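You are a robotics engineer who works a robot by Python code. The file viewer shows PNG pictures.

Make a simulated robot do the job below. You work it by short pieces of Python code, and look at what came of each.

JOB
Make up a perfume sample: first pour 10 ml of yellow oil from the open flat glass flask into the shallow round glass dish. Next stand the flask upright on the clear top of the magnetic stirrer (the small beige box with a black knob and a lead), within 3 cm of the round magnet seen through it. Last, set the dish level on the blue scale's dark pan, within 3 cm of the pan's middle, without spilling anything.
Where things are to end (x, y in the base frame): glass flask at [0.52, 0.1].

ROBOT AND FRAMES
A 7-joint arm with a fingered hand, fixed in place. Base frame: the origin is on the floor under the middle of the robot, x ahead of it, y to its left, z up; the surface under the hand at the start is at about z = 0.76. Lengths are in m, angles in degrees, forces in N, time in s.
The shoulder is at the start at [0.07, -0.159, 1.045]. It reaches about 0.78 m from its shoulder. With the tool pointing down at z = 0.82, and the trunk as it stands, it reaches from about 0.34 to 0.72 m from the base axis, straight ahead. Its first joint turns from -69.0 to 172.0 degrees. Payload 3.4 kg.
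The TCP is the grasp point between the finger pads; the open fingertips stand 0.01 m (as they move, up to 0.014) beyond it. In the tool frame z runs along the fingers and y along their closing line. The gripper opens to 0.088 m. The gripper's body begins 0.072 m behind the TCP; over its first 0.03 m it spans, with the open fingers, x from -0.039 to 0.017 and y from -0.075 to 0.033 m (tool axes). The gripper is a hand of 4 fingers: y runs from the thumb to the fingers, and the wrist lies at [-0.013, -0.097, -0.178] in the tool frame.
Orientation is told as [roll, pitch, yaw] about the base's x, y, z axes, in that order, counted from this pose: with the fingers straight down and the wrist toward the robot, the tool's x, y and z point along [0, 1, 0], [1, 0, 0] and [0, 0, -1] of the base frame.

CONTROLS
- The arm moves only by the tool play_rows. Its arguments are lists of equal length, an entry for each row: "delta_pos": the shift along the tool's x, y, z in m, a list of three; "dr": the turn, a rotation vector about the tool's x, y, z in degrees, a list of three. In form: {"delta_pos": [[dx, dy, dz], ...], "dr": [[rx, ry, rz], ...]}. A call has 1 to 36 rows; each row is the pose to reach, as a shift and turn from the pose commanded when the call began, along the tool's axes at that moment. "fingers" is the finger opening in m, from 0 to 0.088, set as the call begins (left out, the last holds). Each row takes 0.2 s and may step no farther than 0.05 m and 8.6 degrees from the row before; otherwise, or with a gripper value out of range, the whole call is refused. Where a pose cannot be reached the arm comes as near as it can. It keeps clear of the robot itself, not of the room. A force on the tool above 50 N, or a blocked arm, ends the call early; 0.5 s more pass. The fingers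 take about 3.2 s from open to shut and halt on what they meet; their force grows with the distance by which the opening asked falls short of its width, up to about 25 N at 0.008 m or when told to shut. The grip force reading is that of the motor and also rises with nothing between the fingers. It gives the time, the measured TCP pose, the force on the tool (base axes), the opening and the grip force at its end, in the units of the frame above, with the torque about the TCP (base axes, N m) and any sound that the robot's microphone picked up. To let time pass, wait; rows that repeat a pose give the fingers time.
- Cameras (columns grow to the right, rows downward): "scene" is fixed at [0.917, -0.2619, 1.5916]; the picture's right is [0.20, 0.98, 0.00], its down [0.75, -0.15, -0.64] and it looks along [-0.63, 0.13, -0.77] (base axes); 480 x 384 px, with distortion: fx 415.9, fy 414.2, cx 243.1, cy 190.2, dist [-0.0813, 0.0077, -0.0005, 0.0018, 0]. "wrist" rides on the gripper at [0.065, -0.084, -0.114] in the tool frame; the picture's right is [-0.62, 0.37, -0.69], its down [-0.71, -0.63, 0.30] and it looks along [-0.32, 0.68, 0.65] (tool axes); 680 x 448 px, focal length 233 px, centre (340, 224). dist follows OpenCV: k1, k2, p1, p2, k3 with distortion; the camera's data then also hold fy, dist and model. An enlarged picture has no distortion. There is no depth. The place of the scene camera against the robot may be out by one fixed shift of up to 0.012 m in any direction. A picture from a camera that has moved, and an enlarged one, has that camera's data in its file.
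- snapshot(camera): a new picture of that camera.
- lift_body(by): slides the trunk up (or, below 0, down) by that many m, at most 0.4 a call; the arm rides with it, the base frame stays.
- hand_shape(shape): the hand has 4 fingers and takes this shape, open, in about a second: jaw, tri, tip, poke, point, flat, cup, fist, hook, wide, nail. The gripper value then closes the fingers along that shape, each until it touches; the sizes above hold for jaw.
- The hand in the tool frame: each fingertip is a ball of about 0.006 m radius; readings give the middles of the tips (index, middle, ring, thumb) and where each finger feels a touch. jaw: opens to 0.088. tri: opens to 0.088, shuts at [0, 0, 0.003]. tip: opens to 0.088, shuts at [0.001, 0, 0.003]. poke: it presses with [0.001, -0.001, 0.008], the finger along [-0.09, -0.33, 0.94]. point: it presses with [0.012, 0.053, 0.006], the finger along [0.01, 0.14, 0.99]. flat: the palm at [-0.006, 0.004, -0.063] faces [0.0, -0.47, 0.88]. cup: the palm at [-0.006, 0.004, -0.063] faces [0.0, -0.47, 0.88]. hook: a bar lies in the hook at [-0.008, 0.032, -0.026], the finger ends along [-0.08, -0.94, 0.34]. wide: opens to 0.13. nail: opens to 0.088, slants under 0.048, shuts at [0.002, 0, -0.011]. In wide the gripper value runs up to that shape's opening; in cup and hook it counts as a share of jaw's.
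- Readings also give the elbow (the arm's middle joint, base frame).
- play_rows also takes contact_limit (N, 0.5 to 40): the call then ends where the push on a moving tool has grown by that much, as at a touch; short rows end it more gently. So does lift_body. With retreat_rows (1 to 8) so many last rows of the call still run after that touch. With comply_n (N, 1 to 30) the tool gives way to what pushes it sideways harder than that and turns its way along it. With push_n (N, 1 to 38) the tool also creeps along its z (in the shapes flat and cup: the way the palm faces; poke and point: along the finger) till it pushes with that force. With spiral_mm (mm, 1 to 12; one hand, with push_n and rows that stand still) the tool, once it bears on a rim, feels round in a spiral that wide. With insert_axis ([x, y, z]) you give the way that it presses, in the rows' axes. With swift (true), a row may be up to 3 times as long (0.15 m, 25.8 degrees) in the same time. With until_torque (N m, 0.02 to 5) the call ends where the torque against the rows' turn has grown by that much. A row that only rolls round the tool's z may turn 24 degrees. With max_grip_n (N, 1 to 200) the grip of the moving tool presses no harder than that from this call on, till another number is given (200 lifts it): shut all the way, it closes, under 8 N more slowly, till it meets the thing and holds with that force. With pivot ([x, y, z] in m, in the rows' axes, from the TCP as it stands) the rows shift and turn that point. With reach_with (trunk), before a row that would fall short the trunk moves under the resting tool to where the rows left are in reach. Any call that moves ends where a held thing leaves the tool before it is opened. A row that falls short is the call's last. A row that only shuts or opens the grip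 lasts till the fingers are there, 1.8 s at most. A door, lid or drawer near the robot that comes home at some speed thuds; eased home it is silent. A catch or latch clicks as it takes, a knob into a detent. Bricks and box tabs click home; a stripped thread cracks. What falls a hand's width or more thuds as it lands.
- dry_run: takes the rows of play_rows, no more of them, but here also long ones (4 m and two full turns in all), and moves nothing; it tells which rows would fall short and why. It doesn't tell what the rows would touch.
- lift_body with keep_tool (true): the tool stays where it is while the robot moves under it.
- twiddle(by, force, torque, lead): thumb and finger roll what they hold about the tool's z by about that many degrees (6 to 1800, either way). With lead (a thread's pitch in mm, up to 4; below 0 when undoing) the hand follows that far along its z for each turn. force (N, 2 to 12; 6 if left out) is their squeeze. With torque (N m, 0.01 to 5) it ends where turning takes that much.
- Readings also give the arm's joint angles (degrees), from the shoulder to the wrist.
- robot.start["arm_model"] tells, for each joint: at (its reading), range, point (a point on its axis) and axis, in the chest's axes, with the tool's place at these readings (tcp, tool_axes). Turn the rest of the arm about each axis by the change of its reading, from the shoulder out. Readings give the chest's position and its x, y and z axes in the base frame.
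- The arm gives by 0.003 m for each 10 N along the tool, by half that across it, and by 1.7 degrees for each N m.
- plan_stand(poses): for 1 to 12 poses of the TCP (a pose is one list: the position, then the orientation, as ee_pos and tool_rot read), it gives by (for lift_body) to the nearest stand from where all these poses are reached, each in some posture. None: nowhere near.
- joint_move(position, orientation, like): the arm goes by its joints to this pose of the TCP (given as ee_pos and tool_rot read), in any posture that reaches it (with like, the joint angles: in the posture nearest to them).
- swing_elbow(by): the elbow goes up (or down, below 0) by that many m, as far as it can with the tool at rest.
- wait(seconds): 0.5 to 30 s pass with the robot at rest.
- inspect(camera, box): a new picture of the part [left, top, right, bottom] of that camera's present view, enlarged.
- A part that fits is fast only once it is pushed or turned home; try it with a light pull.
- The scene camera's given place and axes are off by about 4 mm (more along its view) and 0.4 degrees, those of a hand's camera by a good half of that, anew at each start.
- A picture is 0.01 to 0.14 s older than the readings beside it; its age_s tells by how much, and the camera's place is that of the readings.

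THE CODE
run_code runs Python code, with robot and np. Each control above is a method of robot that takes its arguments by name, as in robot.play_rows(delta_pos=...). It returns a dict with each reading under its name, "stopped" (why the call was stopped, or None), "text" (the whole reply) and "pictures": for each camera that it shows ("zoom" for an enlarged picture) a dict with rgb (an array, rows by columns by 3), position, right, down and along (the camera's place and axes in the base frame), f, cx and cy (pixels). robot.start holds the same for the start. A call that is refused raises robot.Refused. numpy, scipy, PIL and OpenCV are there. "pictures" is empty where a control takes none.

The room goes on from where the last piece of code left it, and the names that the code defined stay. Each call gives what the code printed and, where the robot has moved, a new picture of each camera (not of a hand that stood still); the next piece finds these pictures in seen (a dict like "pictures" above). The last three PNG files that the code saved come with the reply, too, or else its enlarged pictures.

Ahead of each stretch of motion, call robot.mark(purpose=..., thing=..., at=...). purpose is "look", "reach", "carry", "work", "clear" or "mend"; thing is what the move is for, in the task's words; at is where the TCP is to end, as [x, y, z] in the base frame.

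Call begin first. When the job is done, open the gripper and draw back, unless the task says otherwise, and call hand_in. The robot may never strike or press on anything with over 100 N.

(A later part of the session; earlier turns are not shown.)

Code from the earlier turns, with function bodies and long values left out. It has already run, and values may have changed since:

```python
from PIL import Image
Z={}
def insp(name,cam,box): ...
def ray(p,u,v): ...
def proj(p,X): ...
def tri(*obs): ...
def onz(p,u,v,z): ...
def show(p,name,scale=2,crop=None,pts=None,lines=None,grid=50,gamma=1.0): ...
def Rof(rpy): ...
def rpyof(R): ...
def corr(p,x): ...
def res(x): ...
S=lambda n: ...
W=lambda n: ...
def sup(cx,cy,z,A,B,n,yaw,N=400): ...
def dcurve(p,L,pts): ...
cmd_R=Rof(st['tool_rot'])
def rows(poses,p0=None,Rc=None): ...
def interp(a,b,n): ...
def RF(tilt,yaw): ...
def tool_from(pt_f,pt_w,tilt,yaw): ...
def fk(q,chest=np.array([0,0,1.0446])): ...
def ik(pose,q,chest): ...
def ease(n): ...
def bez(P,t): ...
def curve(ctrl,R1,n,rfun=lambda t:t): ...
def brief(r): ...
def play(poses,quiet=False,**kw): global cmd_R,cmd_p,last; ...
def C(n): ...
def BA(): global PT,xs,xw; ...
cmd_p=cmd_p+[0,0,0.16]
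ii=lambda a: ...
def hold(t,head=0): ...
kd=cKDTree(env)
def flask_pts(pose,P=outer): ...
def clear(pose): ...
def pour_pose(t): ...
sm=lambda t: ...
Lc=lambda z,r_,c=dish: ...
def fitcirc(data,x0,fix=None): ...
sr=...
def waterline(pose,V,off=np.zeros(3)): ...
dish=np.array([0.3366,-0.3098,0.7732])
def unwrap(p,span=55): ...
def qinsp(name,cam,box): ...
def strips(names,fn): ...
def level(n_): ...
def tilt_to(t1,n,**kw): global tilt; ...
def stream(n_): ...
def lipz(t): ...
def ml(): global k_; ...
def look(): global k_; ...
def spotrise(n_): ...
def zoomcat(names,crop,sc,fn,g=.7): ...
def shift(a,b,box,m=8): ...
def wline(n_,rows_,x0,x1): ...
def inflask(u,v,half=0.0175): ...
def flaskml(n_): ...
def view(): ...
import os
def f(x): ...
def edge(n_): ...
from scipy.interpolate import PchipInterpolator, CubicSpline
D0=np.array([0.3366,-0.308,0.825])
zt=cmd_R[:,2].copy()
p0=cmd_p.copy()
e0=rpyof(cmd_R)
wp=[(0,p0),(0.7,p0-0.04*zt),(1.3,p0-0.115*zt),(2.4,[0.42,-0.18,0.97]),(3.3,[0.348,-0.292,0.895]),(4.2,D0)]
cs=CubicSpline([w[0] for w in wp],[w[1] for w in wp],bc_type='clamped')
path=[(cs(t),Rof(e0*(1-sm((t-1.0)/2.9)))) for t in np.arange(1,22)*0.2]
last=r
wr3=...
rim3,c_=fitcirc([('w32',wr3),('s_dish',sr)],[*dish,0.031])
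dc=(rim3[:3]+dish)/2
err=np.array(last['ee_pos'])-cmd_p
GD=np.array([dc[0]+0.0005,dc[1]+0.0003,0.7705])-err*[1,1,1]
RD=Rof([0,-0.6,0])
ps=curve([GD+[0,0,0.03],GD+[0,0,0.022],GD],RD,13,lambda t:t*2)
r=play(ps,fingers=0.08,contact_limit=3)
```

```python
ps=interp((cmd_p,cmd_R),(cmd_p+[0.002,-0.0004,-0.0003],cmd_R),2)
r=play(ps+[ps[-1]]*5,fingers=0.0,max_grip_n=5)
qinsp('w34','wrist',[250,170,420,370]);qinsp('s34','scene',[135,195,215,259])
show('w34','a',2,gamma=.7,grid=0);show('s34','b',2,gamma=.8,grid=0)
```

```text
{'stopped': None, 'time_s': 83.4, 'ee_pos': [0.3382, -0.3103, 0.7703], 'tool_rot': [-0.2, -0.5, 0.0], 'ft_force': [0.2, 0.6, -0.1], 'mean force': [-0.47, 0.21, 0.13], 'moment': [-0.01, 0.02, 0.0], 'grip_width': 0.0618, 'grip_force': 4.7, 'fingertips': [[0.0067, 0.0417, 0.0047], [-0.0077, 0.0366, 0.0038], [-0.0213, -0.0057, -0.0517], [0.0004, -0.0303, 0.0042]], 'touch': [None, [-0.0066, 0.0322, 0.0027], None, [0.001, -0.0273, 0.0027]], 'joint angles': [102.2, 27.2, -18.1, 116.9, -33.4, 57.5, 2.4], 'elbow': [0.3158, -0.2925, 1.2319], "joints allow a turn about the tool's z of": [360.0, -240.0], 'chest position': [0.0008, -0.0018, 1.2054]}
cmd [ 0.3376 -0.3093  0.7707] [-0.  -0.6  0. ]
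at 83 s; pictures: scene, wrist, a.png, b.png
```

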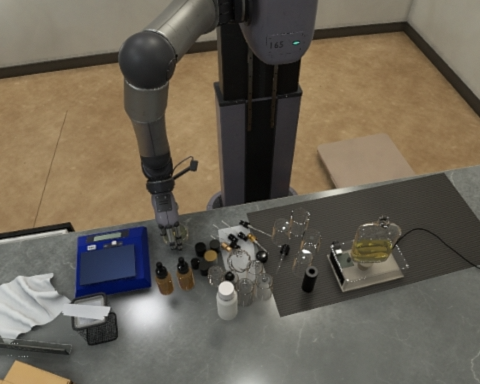

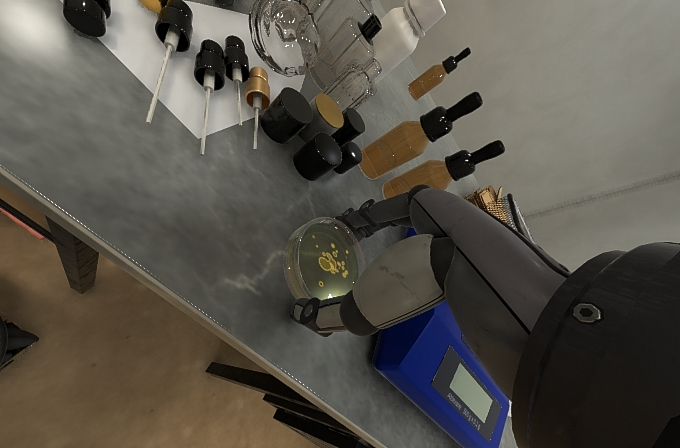

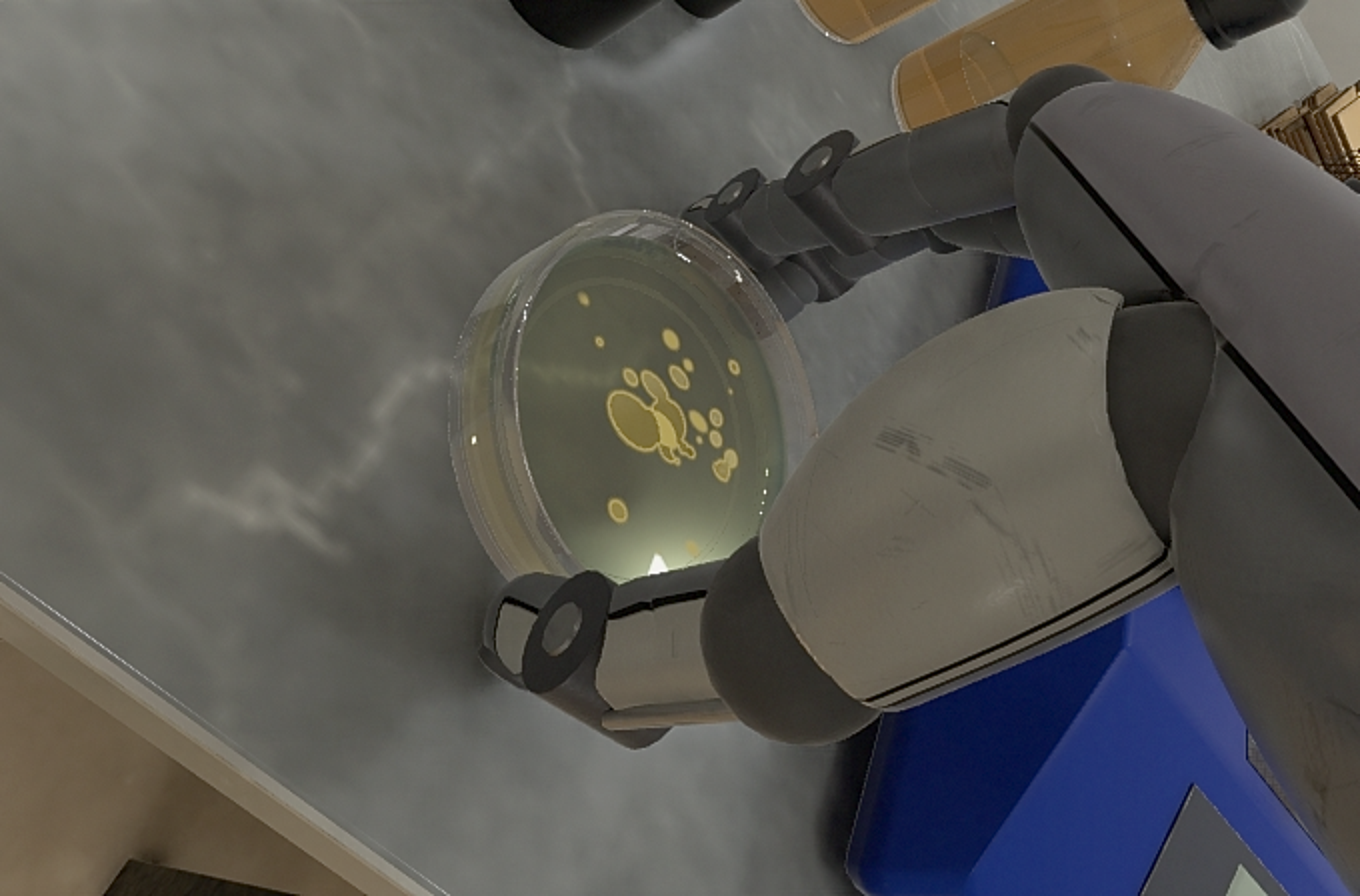

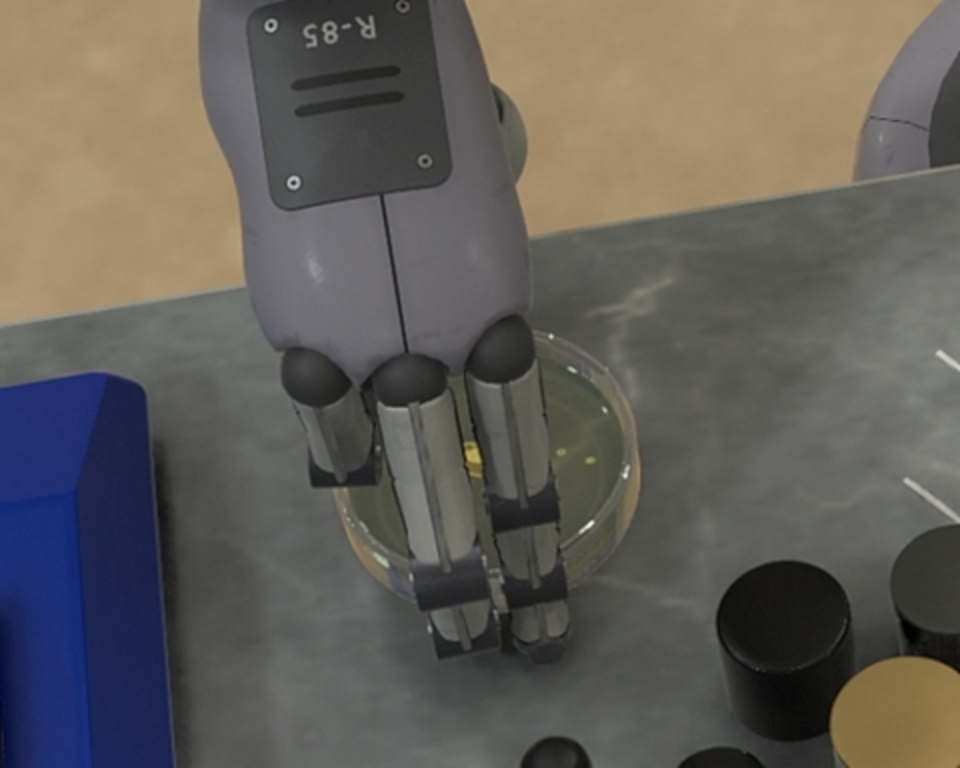

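```python
robot.mark(purpose='mend',thing='glass dish',at=(cmd_p+[0,0,0.0012]).tolist())
ps=interp((cmd_p,cmd_R),(cmd_p+[0,0,0.0012],cmd_R),2)
r=play(ps+[ps[-1]]*3,fingers=0.0,max_grip_n=6)
qinsp('w35','wrist',[295,185,409,260]);qinsp('s35','scene',[135,195,215,259])
show('w35','a',2,gamma=.6,grid=0);show('s35','b',2,gamma=.8,grid=0)
```

```text
{'stopped': None, 'time_s': 84.7, 'ee_pos': [0.3386, -0.3107, 0.7712], 'tool_rot': [-0.1, -0.5, 0.0], 'ft_force': [0.2, -0.7, -0.1], 'mean force': [0.08, -0.02, -0.44], 'moment': [0.03, 0.04, 0.0], 'grip_width': 0.0628, 'grip_force': 5.6, 'fingertips': [[0.0072, 0.039, 0.0051], [-0.0064, 0.0359, 0.003], [-0.021, -0.0038, -0.0552], [0.0, -0.0328, 0.0032]], 'touch': [[0.0068, 0.0315, -0.0043], [-0.0068, 0.0319, 0.0029], None, [-0.0005, -0.0273, 0.003]], 'joint angles': [102.4, 27.2, -18.2, 117.0, -33.5, 57.4, 2.4], 'elbow': [0.3142, -0.2915, 1.2325], "joints allow a turn about the tool's z of": [360.0, -240.0], 'chest position': [0.0008, -0.0018, 1.2054]}
cmd [ 0.3376 -0.3093  0.7719] [ 0.  -0.6  0. ]
at 85 s; pictures: scene, wrist, a.png, b.png
```

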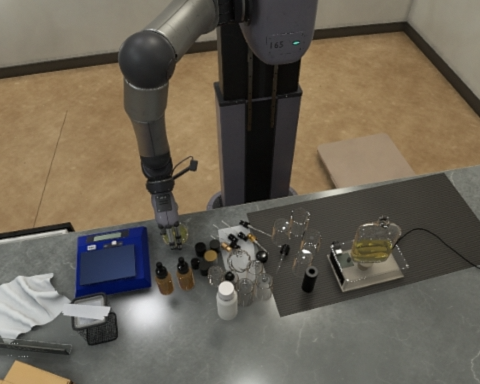

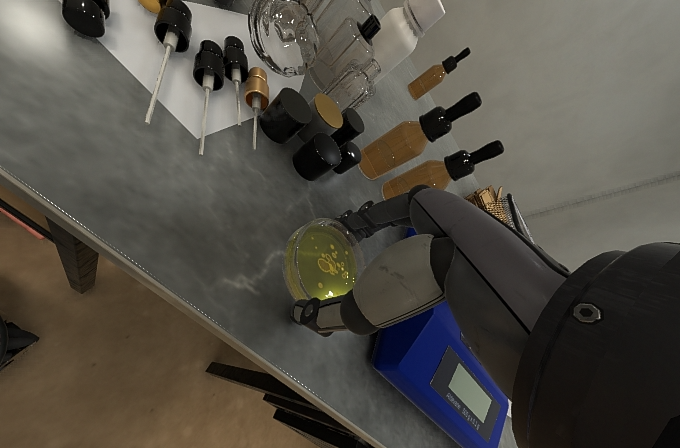

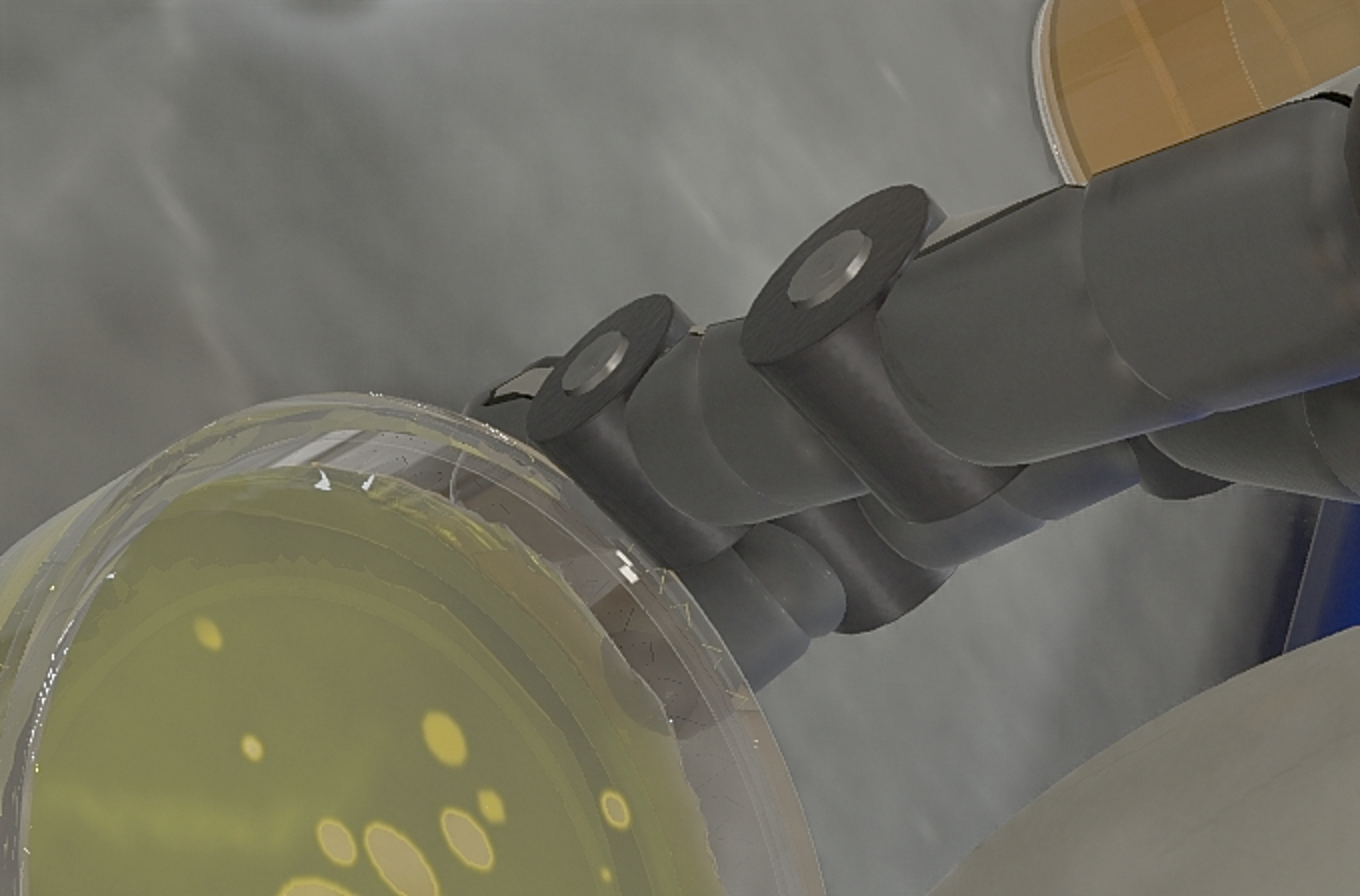

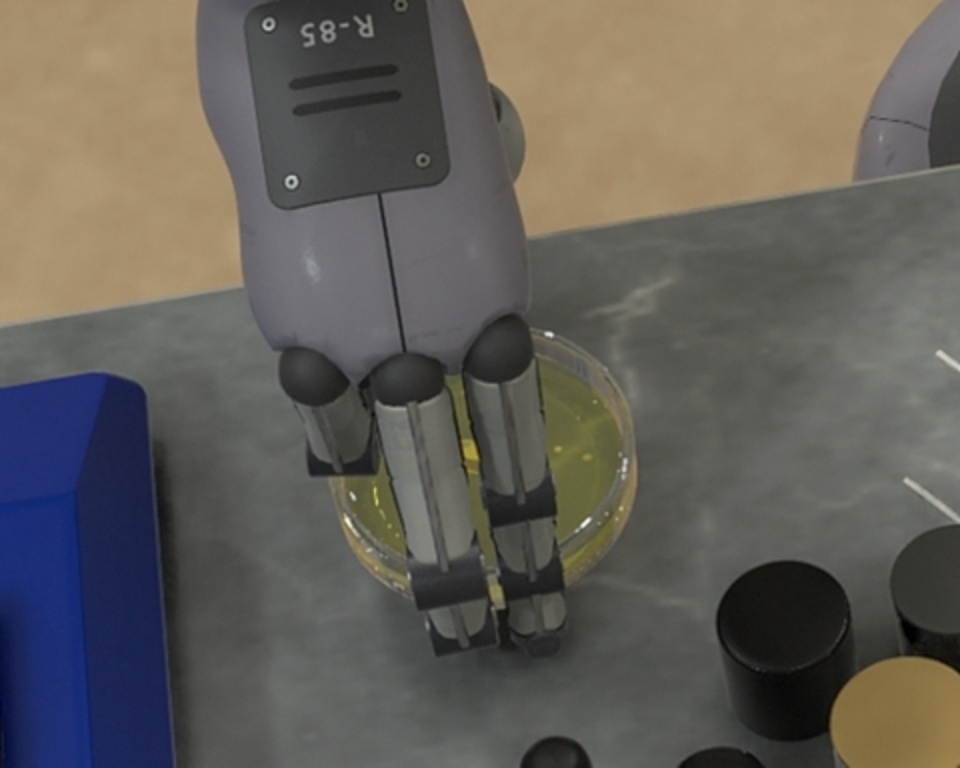

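```python
qinsp('w35b','wrist',[250,170,420,370])
robot.mark(purpose='carry',thing='glass dish',at=[0.414,-0.463,0.8195])
r=play(curve([cmd_p+[0,0,0.008]],cmd_R,6))
qinsp('w36','wrist',[250,170,420,370])
def dishpose(c):
    return [Lc(c[2],0.0311,c),Lc(c[2]-0.0125,0.0295,c)]
I=np.hstack([Z[n_]['rgb'][80:350,200:440] for n_ in('w34','w35b','w36')]);Image.fromarray((255*(I/255)**.65).astype(np.uint8)).resize((1800,675),Image.BICUBIC).save('a.png')
for n_ in('w35b','w36'): print([shift('w34',n_,bx,8) for bx in[(290,98,345,116),(218,160,238,240),(385,150,412,205)]])
```

```text
{'stopped': None, 'time_s': 86.6, 'ee_pos': [0.3384, -0.3108, 0.7781], 'tool_rot': [-0.2, -0.5, 0.0], 'ft_force': [0.3, 0.0, -0.7], 'moment': [-0.03, -0.01, 0.0], 'grip_width': 0.0616, 'grip_force': 6.3, 'fingertips': [[0.0072, 0.039, 0.0051], [-0.0064, 0.0359, 0.003], [-0.021, -0.0038, -0.0552], [0.0, -0.0328, 0.0032]], 'touch': [[0.0074, 0.0332, -0.0047], [-0.0073, 0.0317, 0.0031], None, [-0.0001, -0.0269, 0.003]], 'joint angles': [104.3, 26.9, -19.2, 118.6, -33.9, 57.4, 2.5], 'elbow': [0.3144, -0.2903, 1.2411], "joints allow a turn about the tool's z of": [360.0, -240.0], 'chest position': [0.0009, -0.0018, 1.2054]}
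cmd [ 0.3376 -0.3093  0.7799] [-0.  -0.6  0. ]
[(array([-1.83,  2.33]), 0.84), (array([-2.83, -1.  ]), 0.49), (array([-0.83,  1.5 ]), 0.87)]
[(array([-2.17,  2.33]), 0.76), (array([-8.  ,  7.83]), 0.4), (array([0.17, 0.33]), 0.82)]
at 87 s; pictures: scene, wrist, a.png
```

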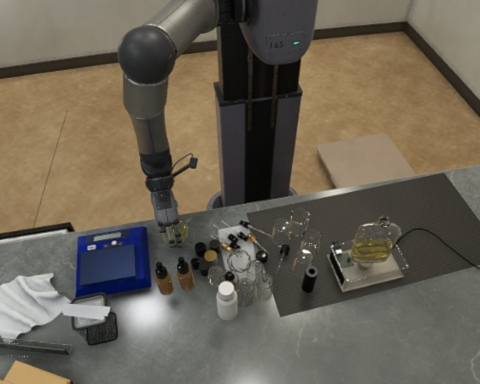

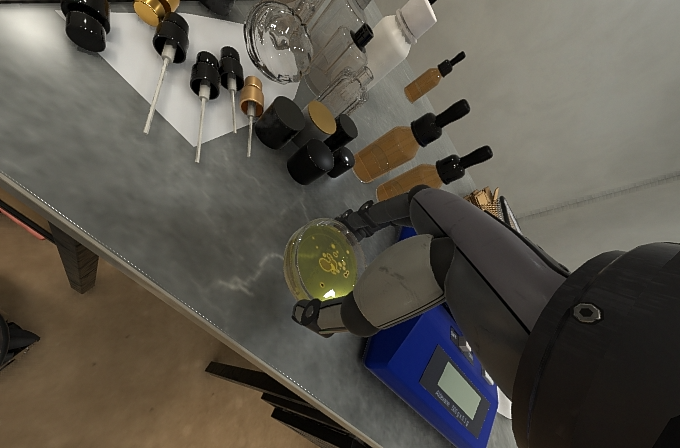

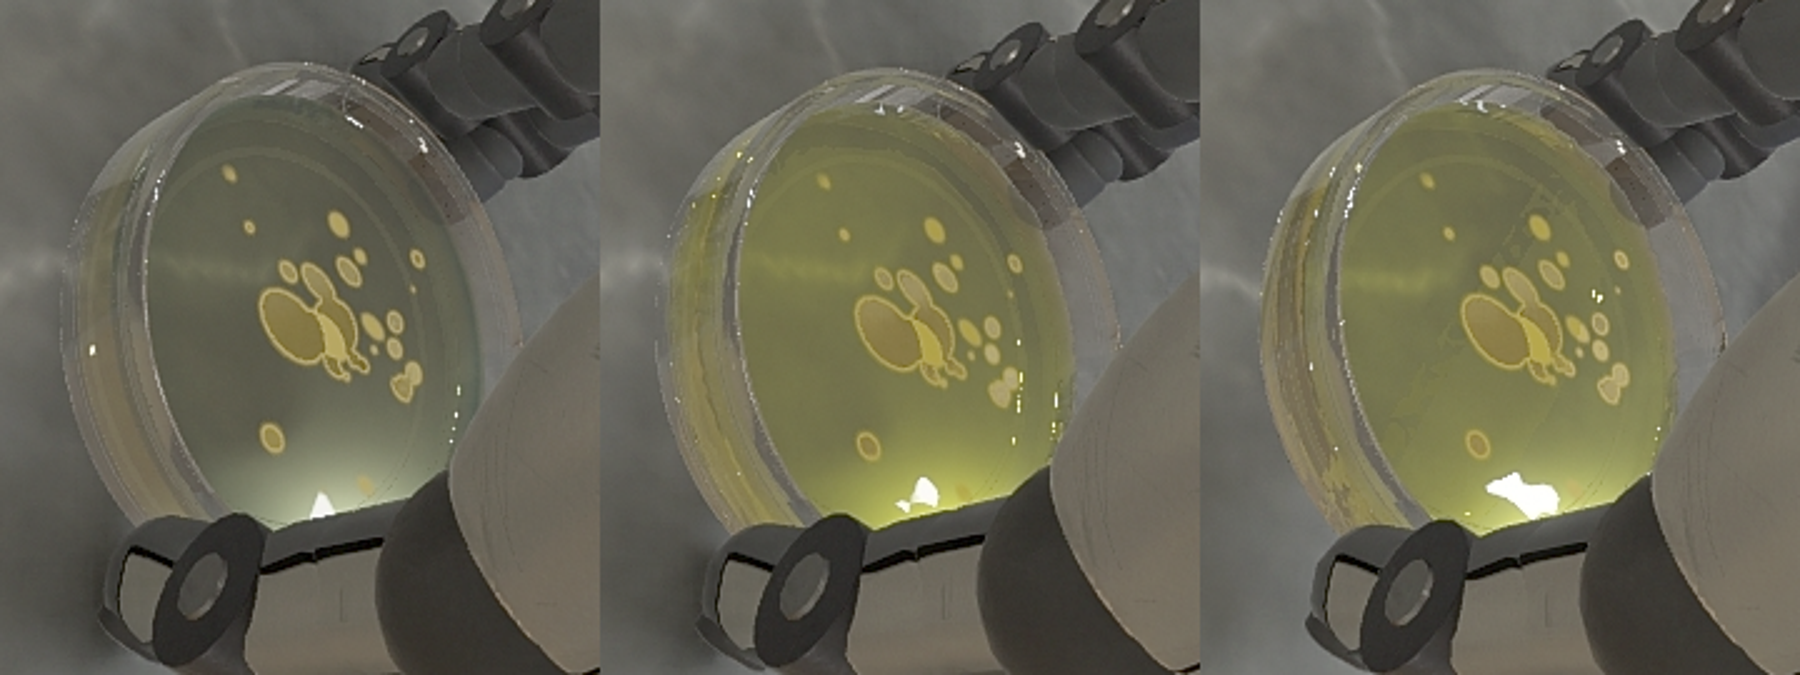

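```python
qinsp('s36','scene',[135,195,215,259])
show('w34','a',4.5,crop=(205,90,425,330),gamma=.6,grid=20);show('w36','b',4.5,crop=(205,90,425,330),gamma=.6,grid=20)
zoomcat(['s34','s36'],(150,140,335,320),4.5,'c');os.remove('tmp.png')
```

```text
at 87 s; pictures: a.png, b.png, c.png
```

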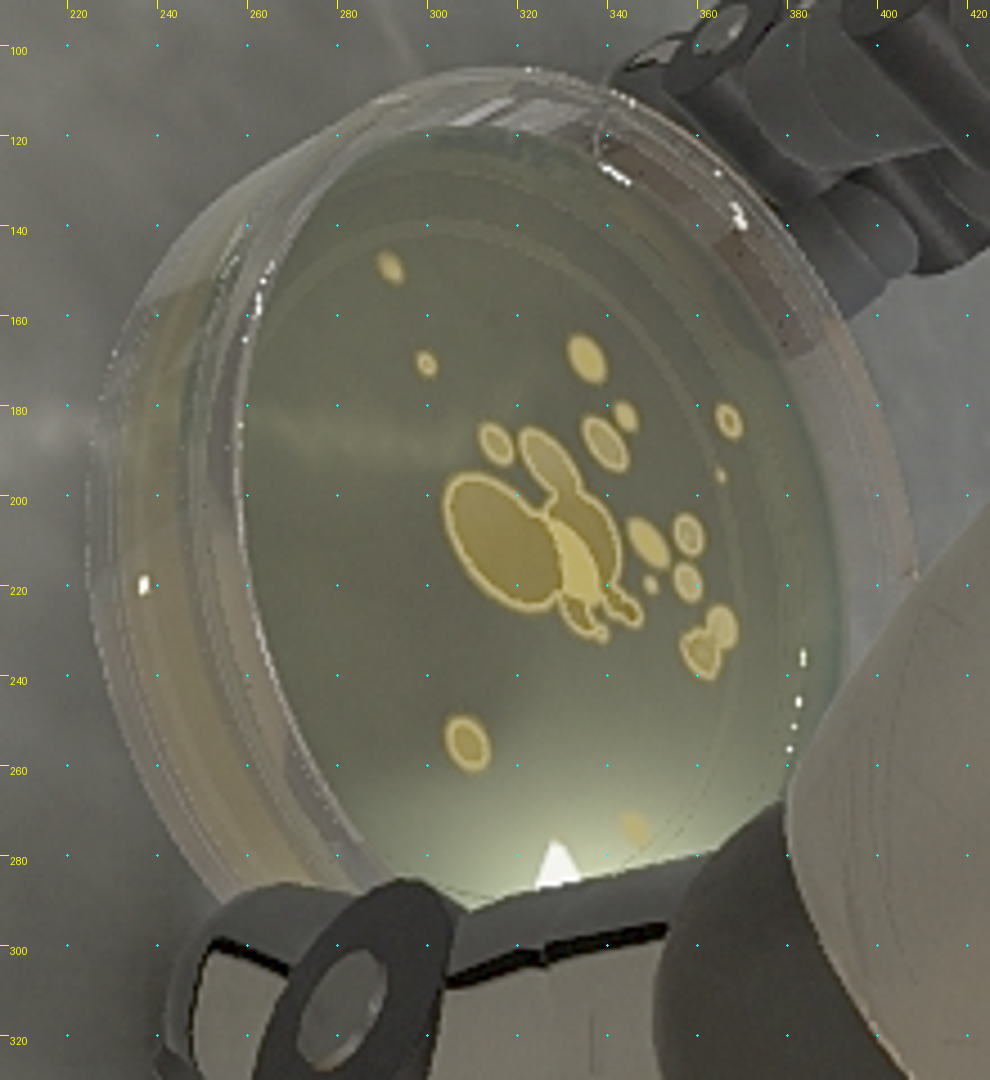

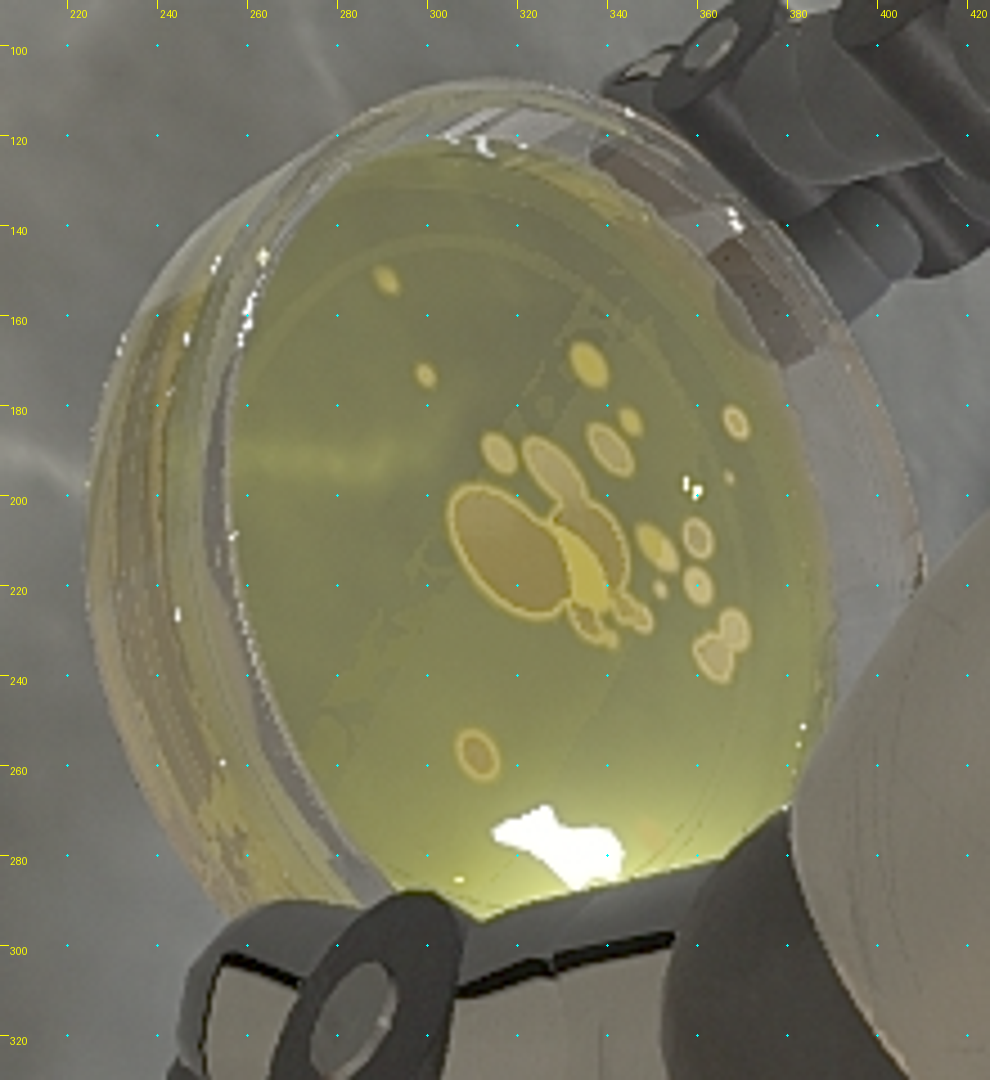

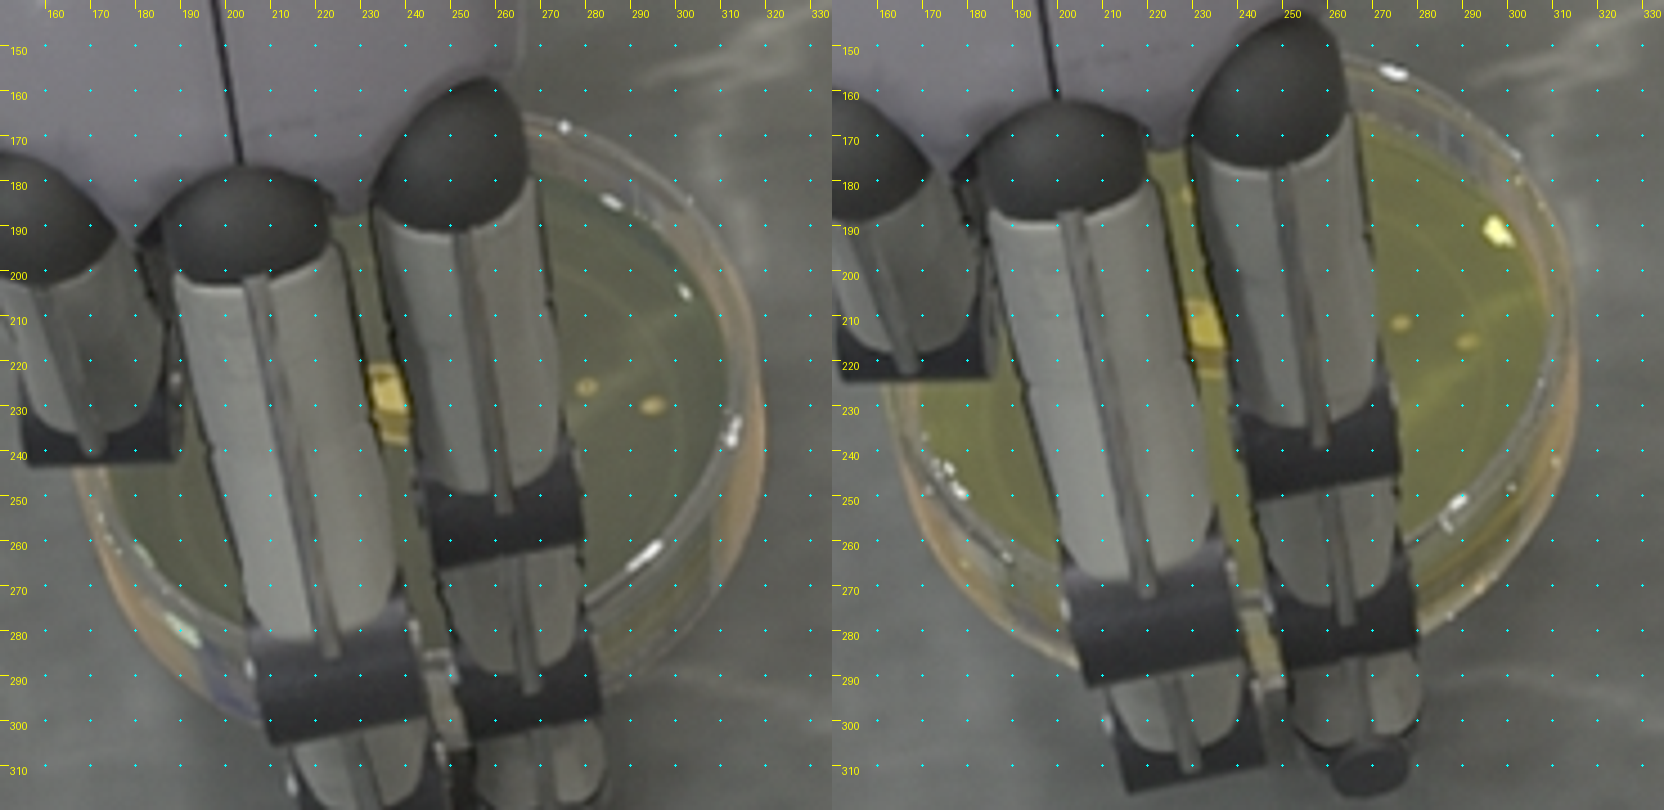

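```python
pan=np.mean([PT[k] for k in('p1','p2','p3','p4')],axis=0);print(pan)
E=np.array([pan[0]-0.003,pan[1]+0.001,0.828])
path=curve([cmd_p+[0,0,0.06],cmd_p+[0.01,-0.025,0.085],E+[-0.008,0.015,0.03],E+[0,0,0.018],E],Rof([1.0,-0.3,0]),30,lambda t:t*4)
dp=np.vstack([sup(0.002,0,-0.0115,0.03,0.03,2,0,40),[[0.04,0.007,-0.011],[-0.035,0,-0.01]]])
print([round(float(kd.query(p+dp)[0].min()),3) for p,R in path][6:])
r=robot.dry_run(**rows(path));print(r['text'])
if 'would fall short' not in r:
    play(path)
    qinsp('w37','wrist',[250,170,420,370]);qinsp('s37','scene',[60,215,170,303])
    show('w37','a',4.5,crop=(205,90,425,330),gamma=.6,grid=20);show('s37','b',2,grid=0)
```

```text
[ 0.4155 -0.4629  0.8082]
[0.029, 0.037, 0.036, 0.034, 0.032, 0.032, 0.03, 0.03, 0.032, 0.032, 0.031, 0.03, 0.028, 0.026, 0.023, 0.021, 0.018, 0.016, 0.013, 0.011, 0.01, 0.008, 0.008, 0.008]
every row is in reach
fingertips at the last pose, as now bent (base frame): [[0.454, -0.456, 0.823], [0.45, -0.47, 0.825], [0.41, -0.485, 0.882], [0.383, -0.464, 0.824]]
{'stopped': None, 'time_s': 93.4, 'ee_pos': [0.4145, -0.4634, 0.8283], 'tool_rot': [1.1, -0.3, 0.1], 'ft_force': [0.4, 0.4, -0.9], 'moment': [-0.03, 0.0, -0.01], 'grip_width': 0.061, 'grip_force': 6.2, 'fingertips': [[0.0071, 0.0408, 0.005], [-0.0064, 0.0359, 0.003], [-0.021, -0.0038, -0.0552], [0.0004, -0.0298, 0.0019]], 'touch': [[0.0066, 0.0331, -0.0039], [-0.0059, 0.0333, 0.0029], None, [0.0, -0.0265, 0.002]], 'joint angles': [112.3, 37.6, -30.0, 88.8, -73.9, 41.0, 40.3], 'elbow': [0.2786, -0.3409, 1.2644], "joints allow a turn about the tool's z of": [190.0, -90.0], 'chest position': [0.0005, -0.0012, 1.2041]}
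cmd [ 0.4125 -0.4619  0.828 ] [ 1.  -0.3  0. ]
at 94 s; pictures: scene, wrist, a.png, b.png
```

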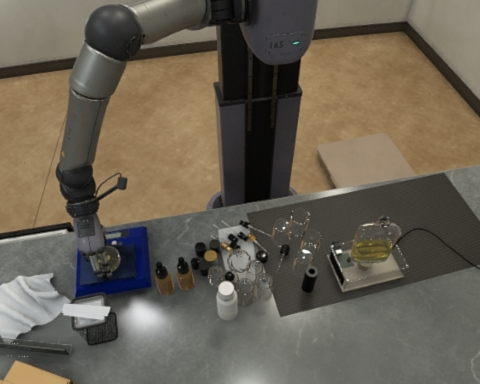

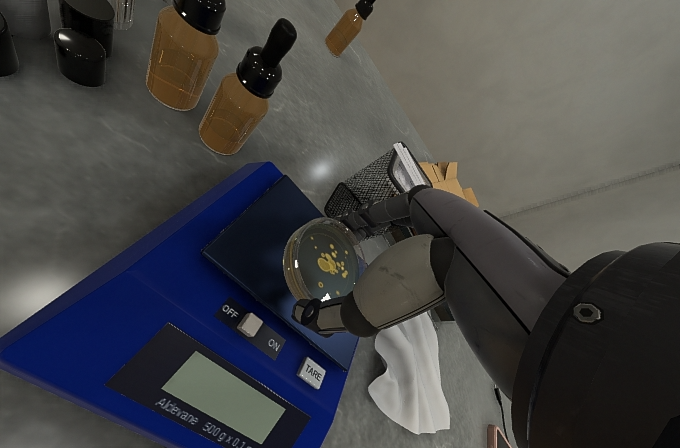

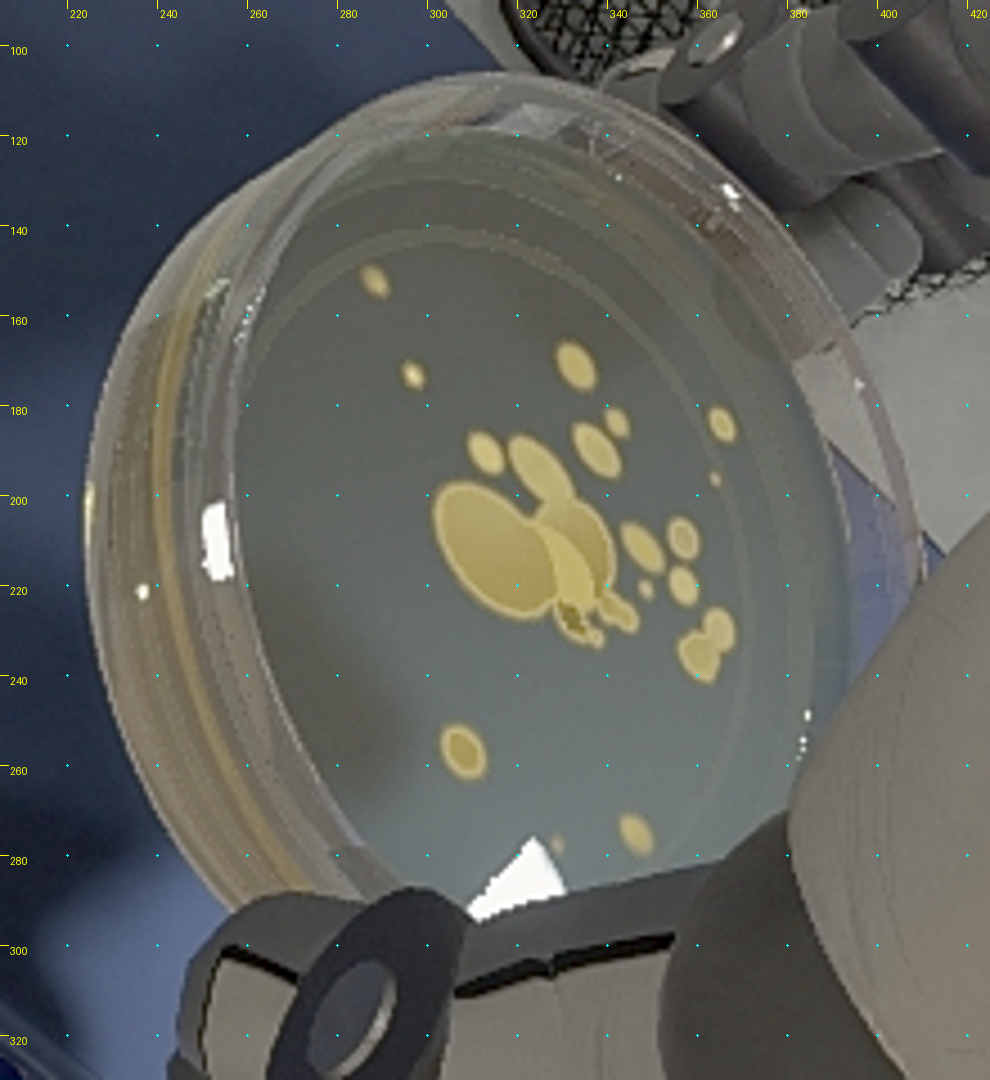

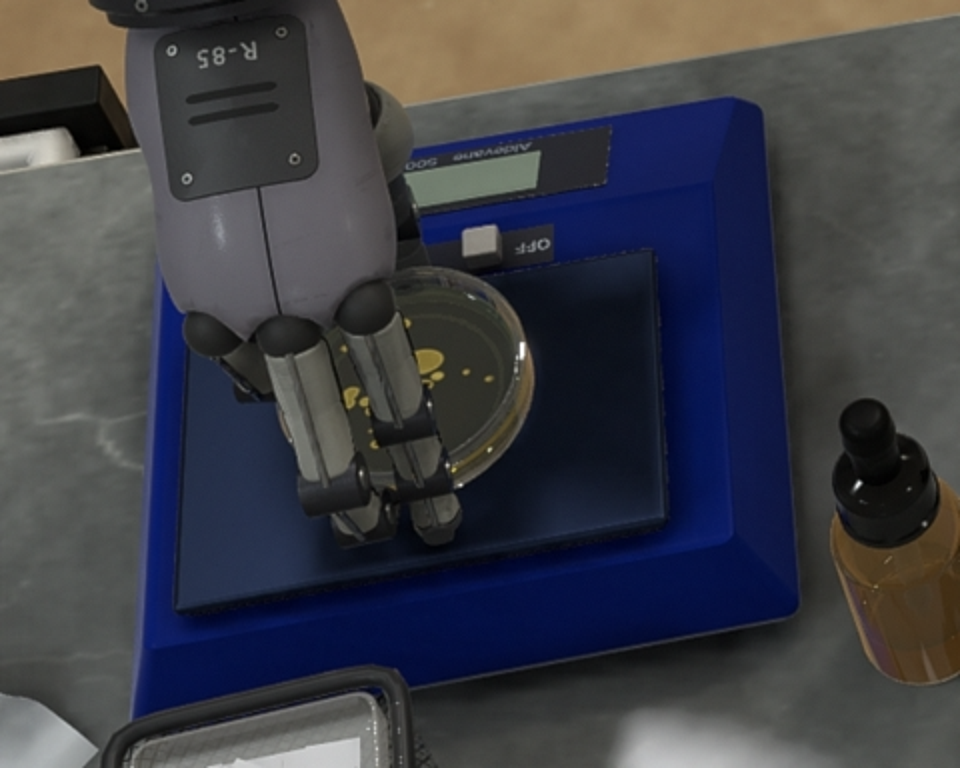

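```python
ps=interp((cmd_p,cmd_R),(cmd_p+[-0.001,0,-0.005],cmd_R),3);ps+=interp(ps[-1],(ps[-1][0]+[0,0,-0.007],cmd_R),9)
r=play(ps,contact_limit=1.8)
qinsp('w38','wrist',[250,170,420,370])
show('w38','a',4.5,crop=(205,90,425,330),gamma=.6,grid=20)
```

```text
{'stopped': "stopped in row 10: the force on the tool changed by as much as was asked; the commanded pose now lies on the row's line, as far along as the tool got", 'time_s': 96.0, 'ee_pos': [0.4129, -0.4627, 0.821], 'tool_rot': [1.1, -0.3, 0.1], 'ft_force': [0.5, -0.4, 1.5], 'moment': [0.01, 0.0, 0.01], 'grip_width': 0.0614, 'grip_force': 6.0, 'fingertips': [[0.0071, 0.0408, 0.005], [-0.0064, 0.0359, 0.003], [-0.021, -0.0038, -0.0552], [0.0012, -0.0305, 0.0029]], 'touch': [[0.0068, 0.0334, -0.0045], [-0.0069, 0.0328, 0.0032], None, [0.0003, -0.0279, 0.0024]], 'joint angles': [110.8, 38.1, -28.9, 88.1, -73.0, 41.0, 39.4], 'elbow': [0.2758, -0.3425, 1.2592], "joints allow a turn about the tool's z of": [190.0, -90.0], 'chest position': [0.0004, -0.001, 1.2041], 'stopped in row 10': "the force on the tool changed by as much as was asked; the commanded pose now lies on the row's line, as far along as the tool got"}
cmd [ 0.4129 -0.4627  0.821 ] [ 1.1 -0.3  0.1]
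at 96 s; pictures: scene, wrist, a.png
```

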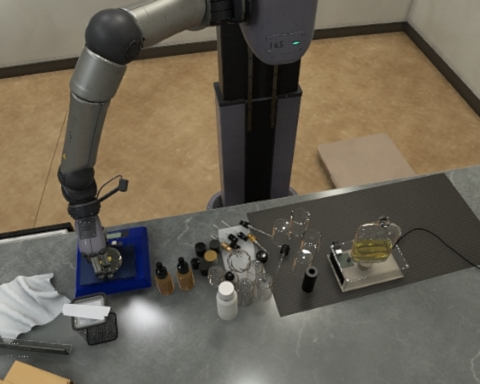

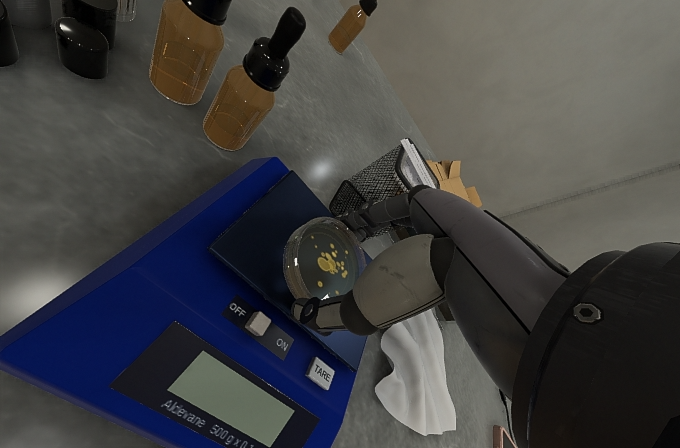

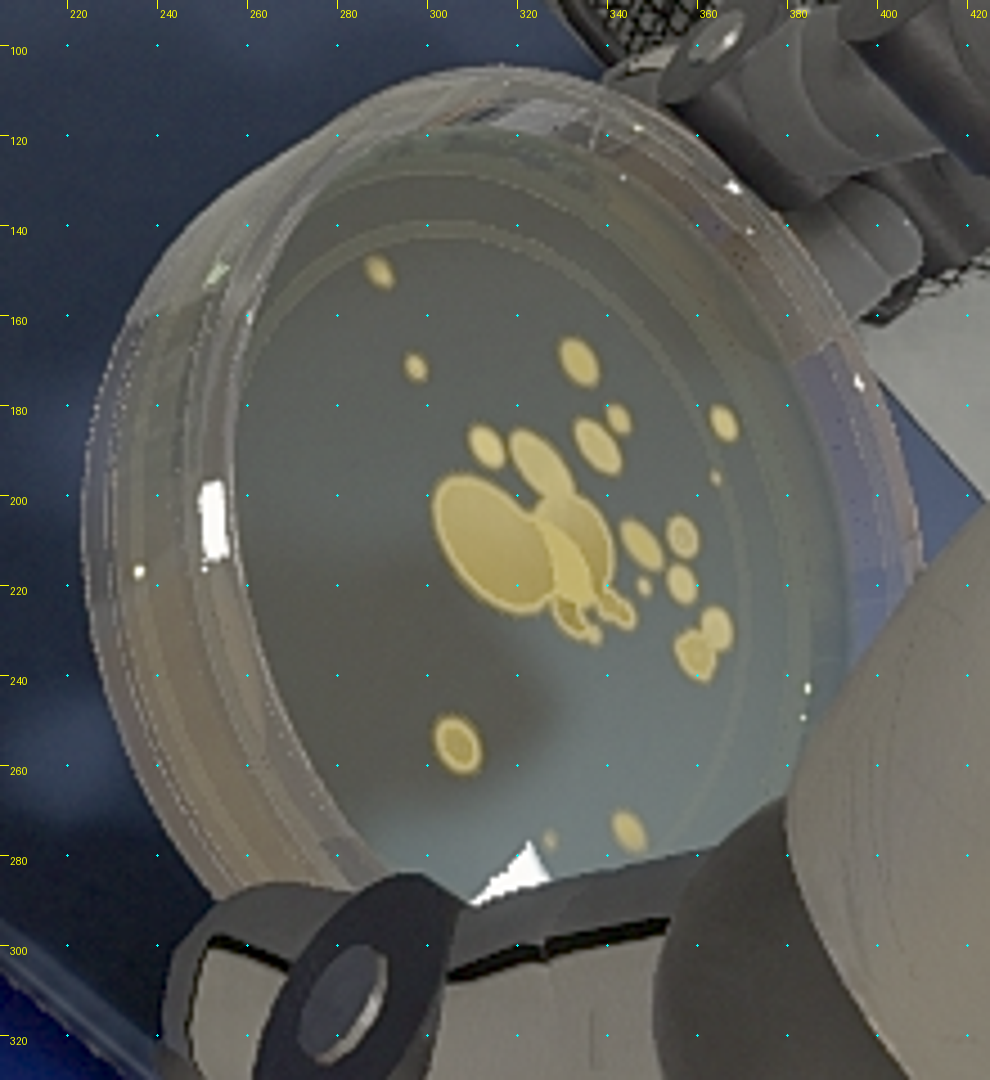

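```python
up=cmd_p+[-0.03,0.0,0.14]
robot.mark(purpose='clear',thing='glass dish',at=up.tolist())
r=play([(cmd_p,cmd_R)],fingers=0.077)
if not any(r.get('touch') or []):
    play(curve([cmd_p+[0,0,0.05],cmd_p+[0,0,0.10],up],cmd_R,12))
    qinsp('s39','scene',[60,215,170,303]);qinsp('s39m','scene',[130,190,340,358]);qinsp('s39f','scene',[310,200,430,296])
```

```text
{'stopped': None, 'time_s': 97.6, 'ee_pos': [0.4118, -0.4626, 0.8191], 'tool_rot': [1.1, -0.3, 0.1], 'ft_force': [0.2, -0.6, -0.1], 'mean force': [0.15, -0.16, 0.15], 'moment': [-0.02, 0.03, 0.06], 'grip_width': 0.0795, 'grip_force': 0.1, 'fingertips': [[0.0065, 0.046, 0.0047], [-0.0073, 0.0451, 0.003], [-0.0213, -0.0057, -0.0463], [-0.0002, -0.045, 0.0025]], 'joint angles': [110.8, 38.1, -29.0, 88.1, -73.2, 41.1, 39.5], 'elbow': [0.2758, -0.3425, 1.2592], "joints allow a turn about the tool's z of": [190.0, -90.0], 'chest position': [0.0004, -0.0011, 1.2041]}
cmd [ 0.4129 -0.4627  0.821 ] [ 1.1 -0.3  0.1]
{'stopped': None, 'time_s': 100.5, 'ee_pos': [0.3827, -0.4626, 0.9596], 'tool_rot': [1.1, -0.3, 0.1], 'ft_force': [0.0, -0.6, -0.6], 'moment': [-0.02, -0.04, -0.01], 'grip_width': 0.0787, 'grip_force': 0.1, 'fingertips': [[0.0072, 0.044, 0.0036], [-0.0073, 0.0451, 0.003], [-0.0213, -0.0057, -0.0463], [-0.0002, -0.045, 0.0025]], 'joint angles': [136.0, 24.8, -50.7, 106.4, -86.0, 47.4, 50.7], 'elbow': [0.2528, -0.2971, 1.3682], "joints allow a turn about the tool's z of": [240.0, -290.0], 'chest position': [0.0003, -0.0009, 1.2041]}
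cmd [ 0.3829 -0.4627  0.961 ] [ 1.1 -0.3  0.1]
at 100 s; pictures: scene, wrist, 176_zoom.png, 177_zoom.png, 178_zoom.png
```

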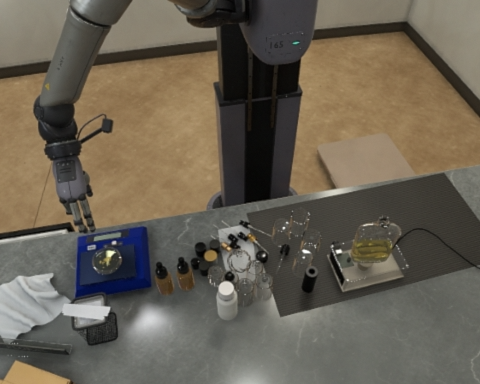

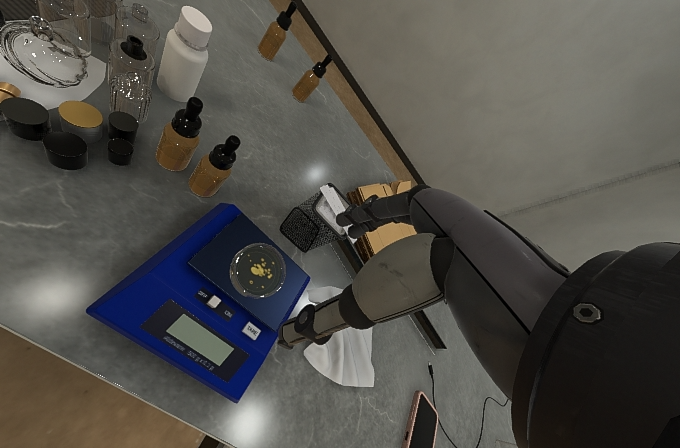

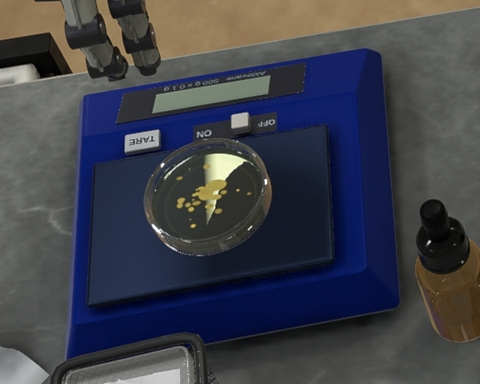

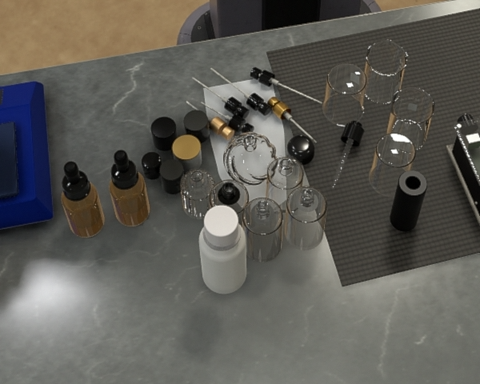

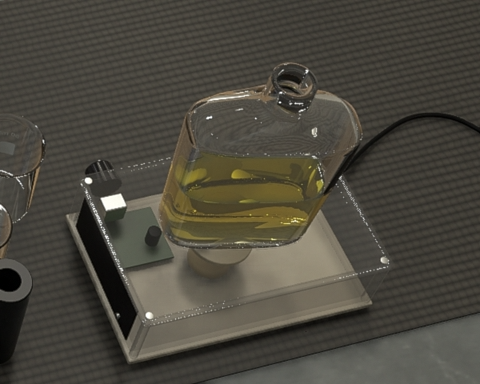

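```python
d=onz(C('s39'),206.5,190,0.8225);print('dish',d,'off pan middle',np.linalg.norm((d-pan)[:2]))
fm=onz(C('s39f'),293,81,0.9475);print('flask',fm,'off magnet',np.linalg.norm((fm-(PT['m1']+PT['m2'])/2)[:2]))
qinsp('w39','wrist',[200,233,314,308]);show('w39','a',2,gamma=.65,grid=0)
a=robot.start['pictures']['scene']['rgb'].astype(int);b=robot.snapshot(camera='scene')['pictures']['scene']['rgb'].astype(int)
Image.fromarray(np.clip(np.abs(a-b)*3,0,255).astype(np.uint8)).resize((960,768)).save('b.png')
```

```text
dish [ 0.4114 -0.4621  0.8225] off pan middle 0.004152126673114477
flask [0.5151 0.1042 0.9475] off magnet 0.001937217686250028
at 100 s; pictures: a.png, b.png
```

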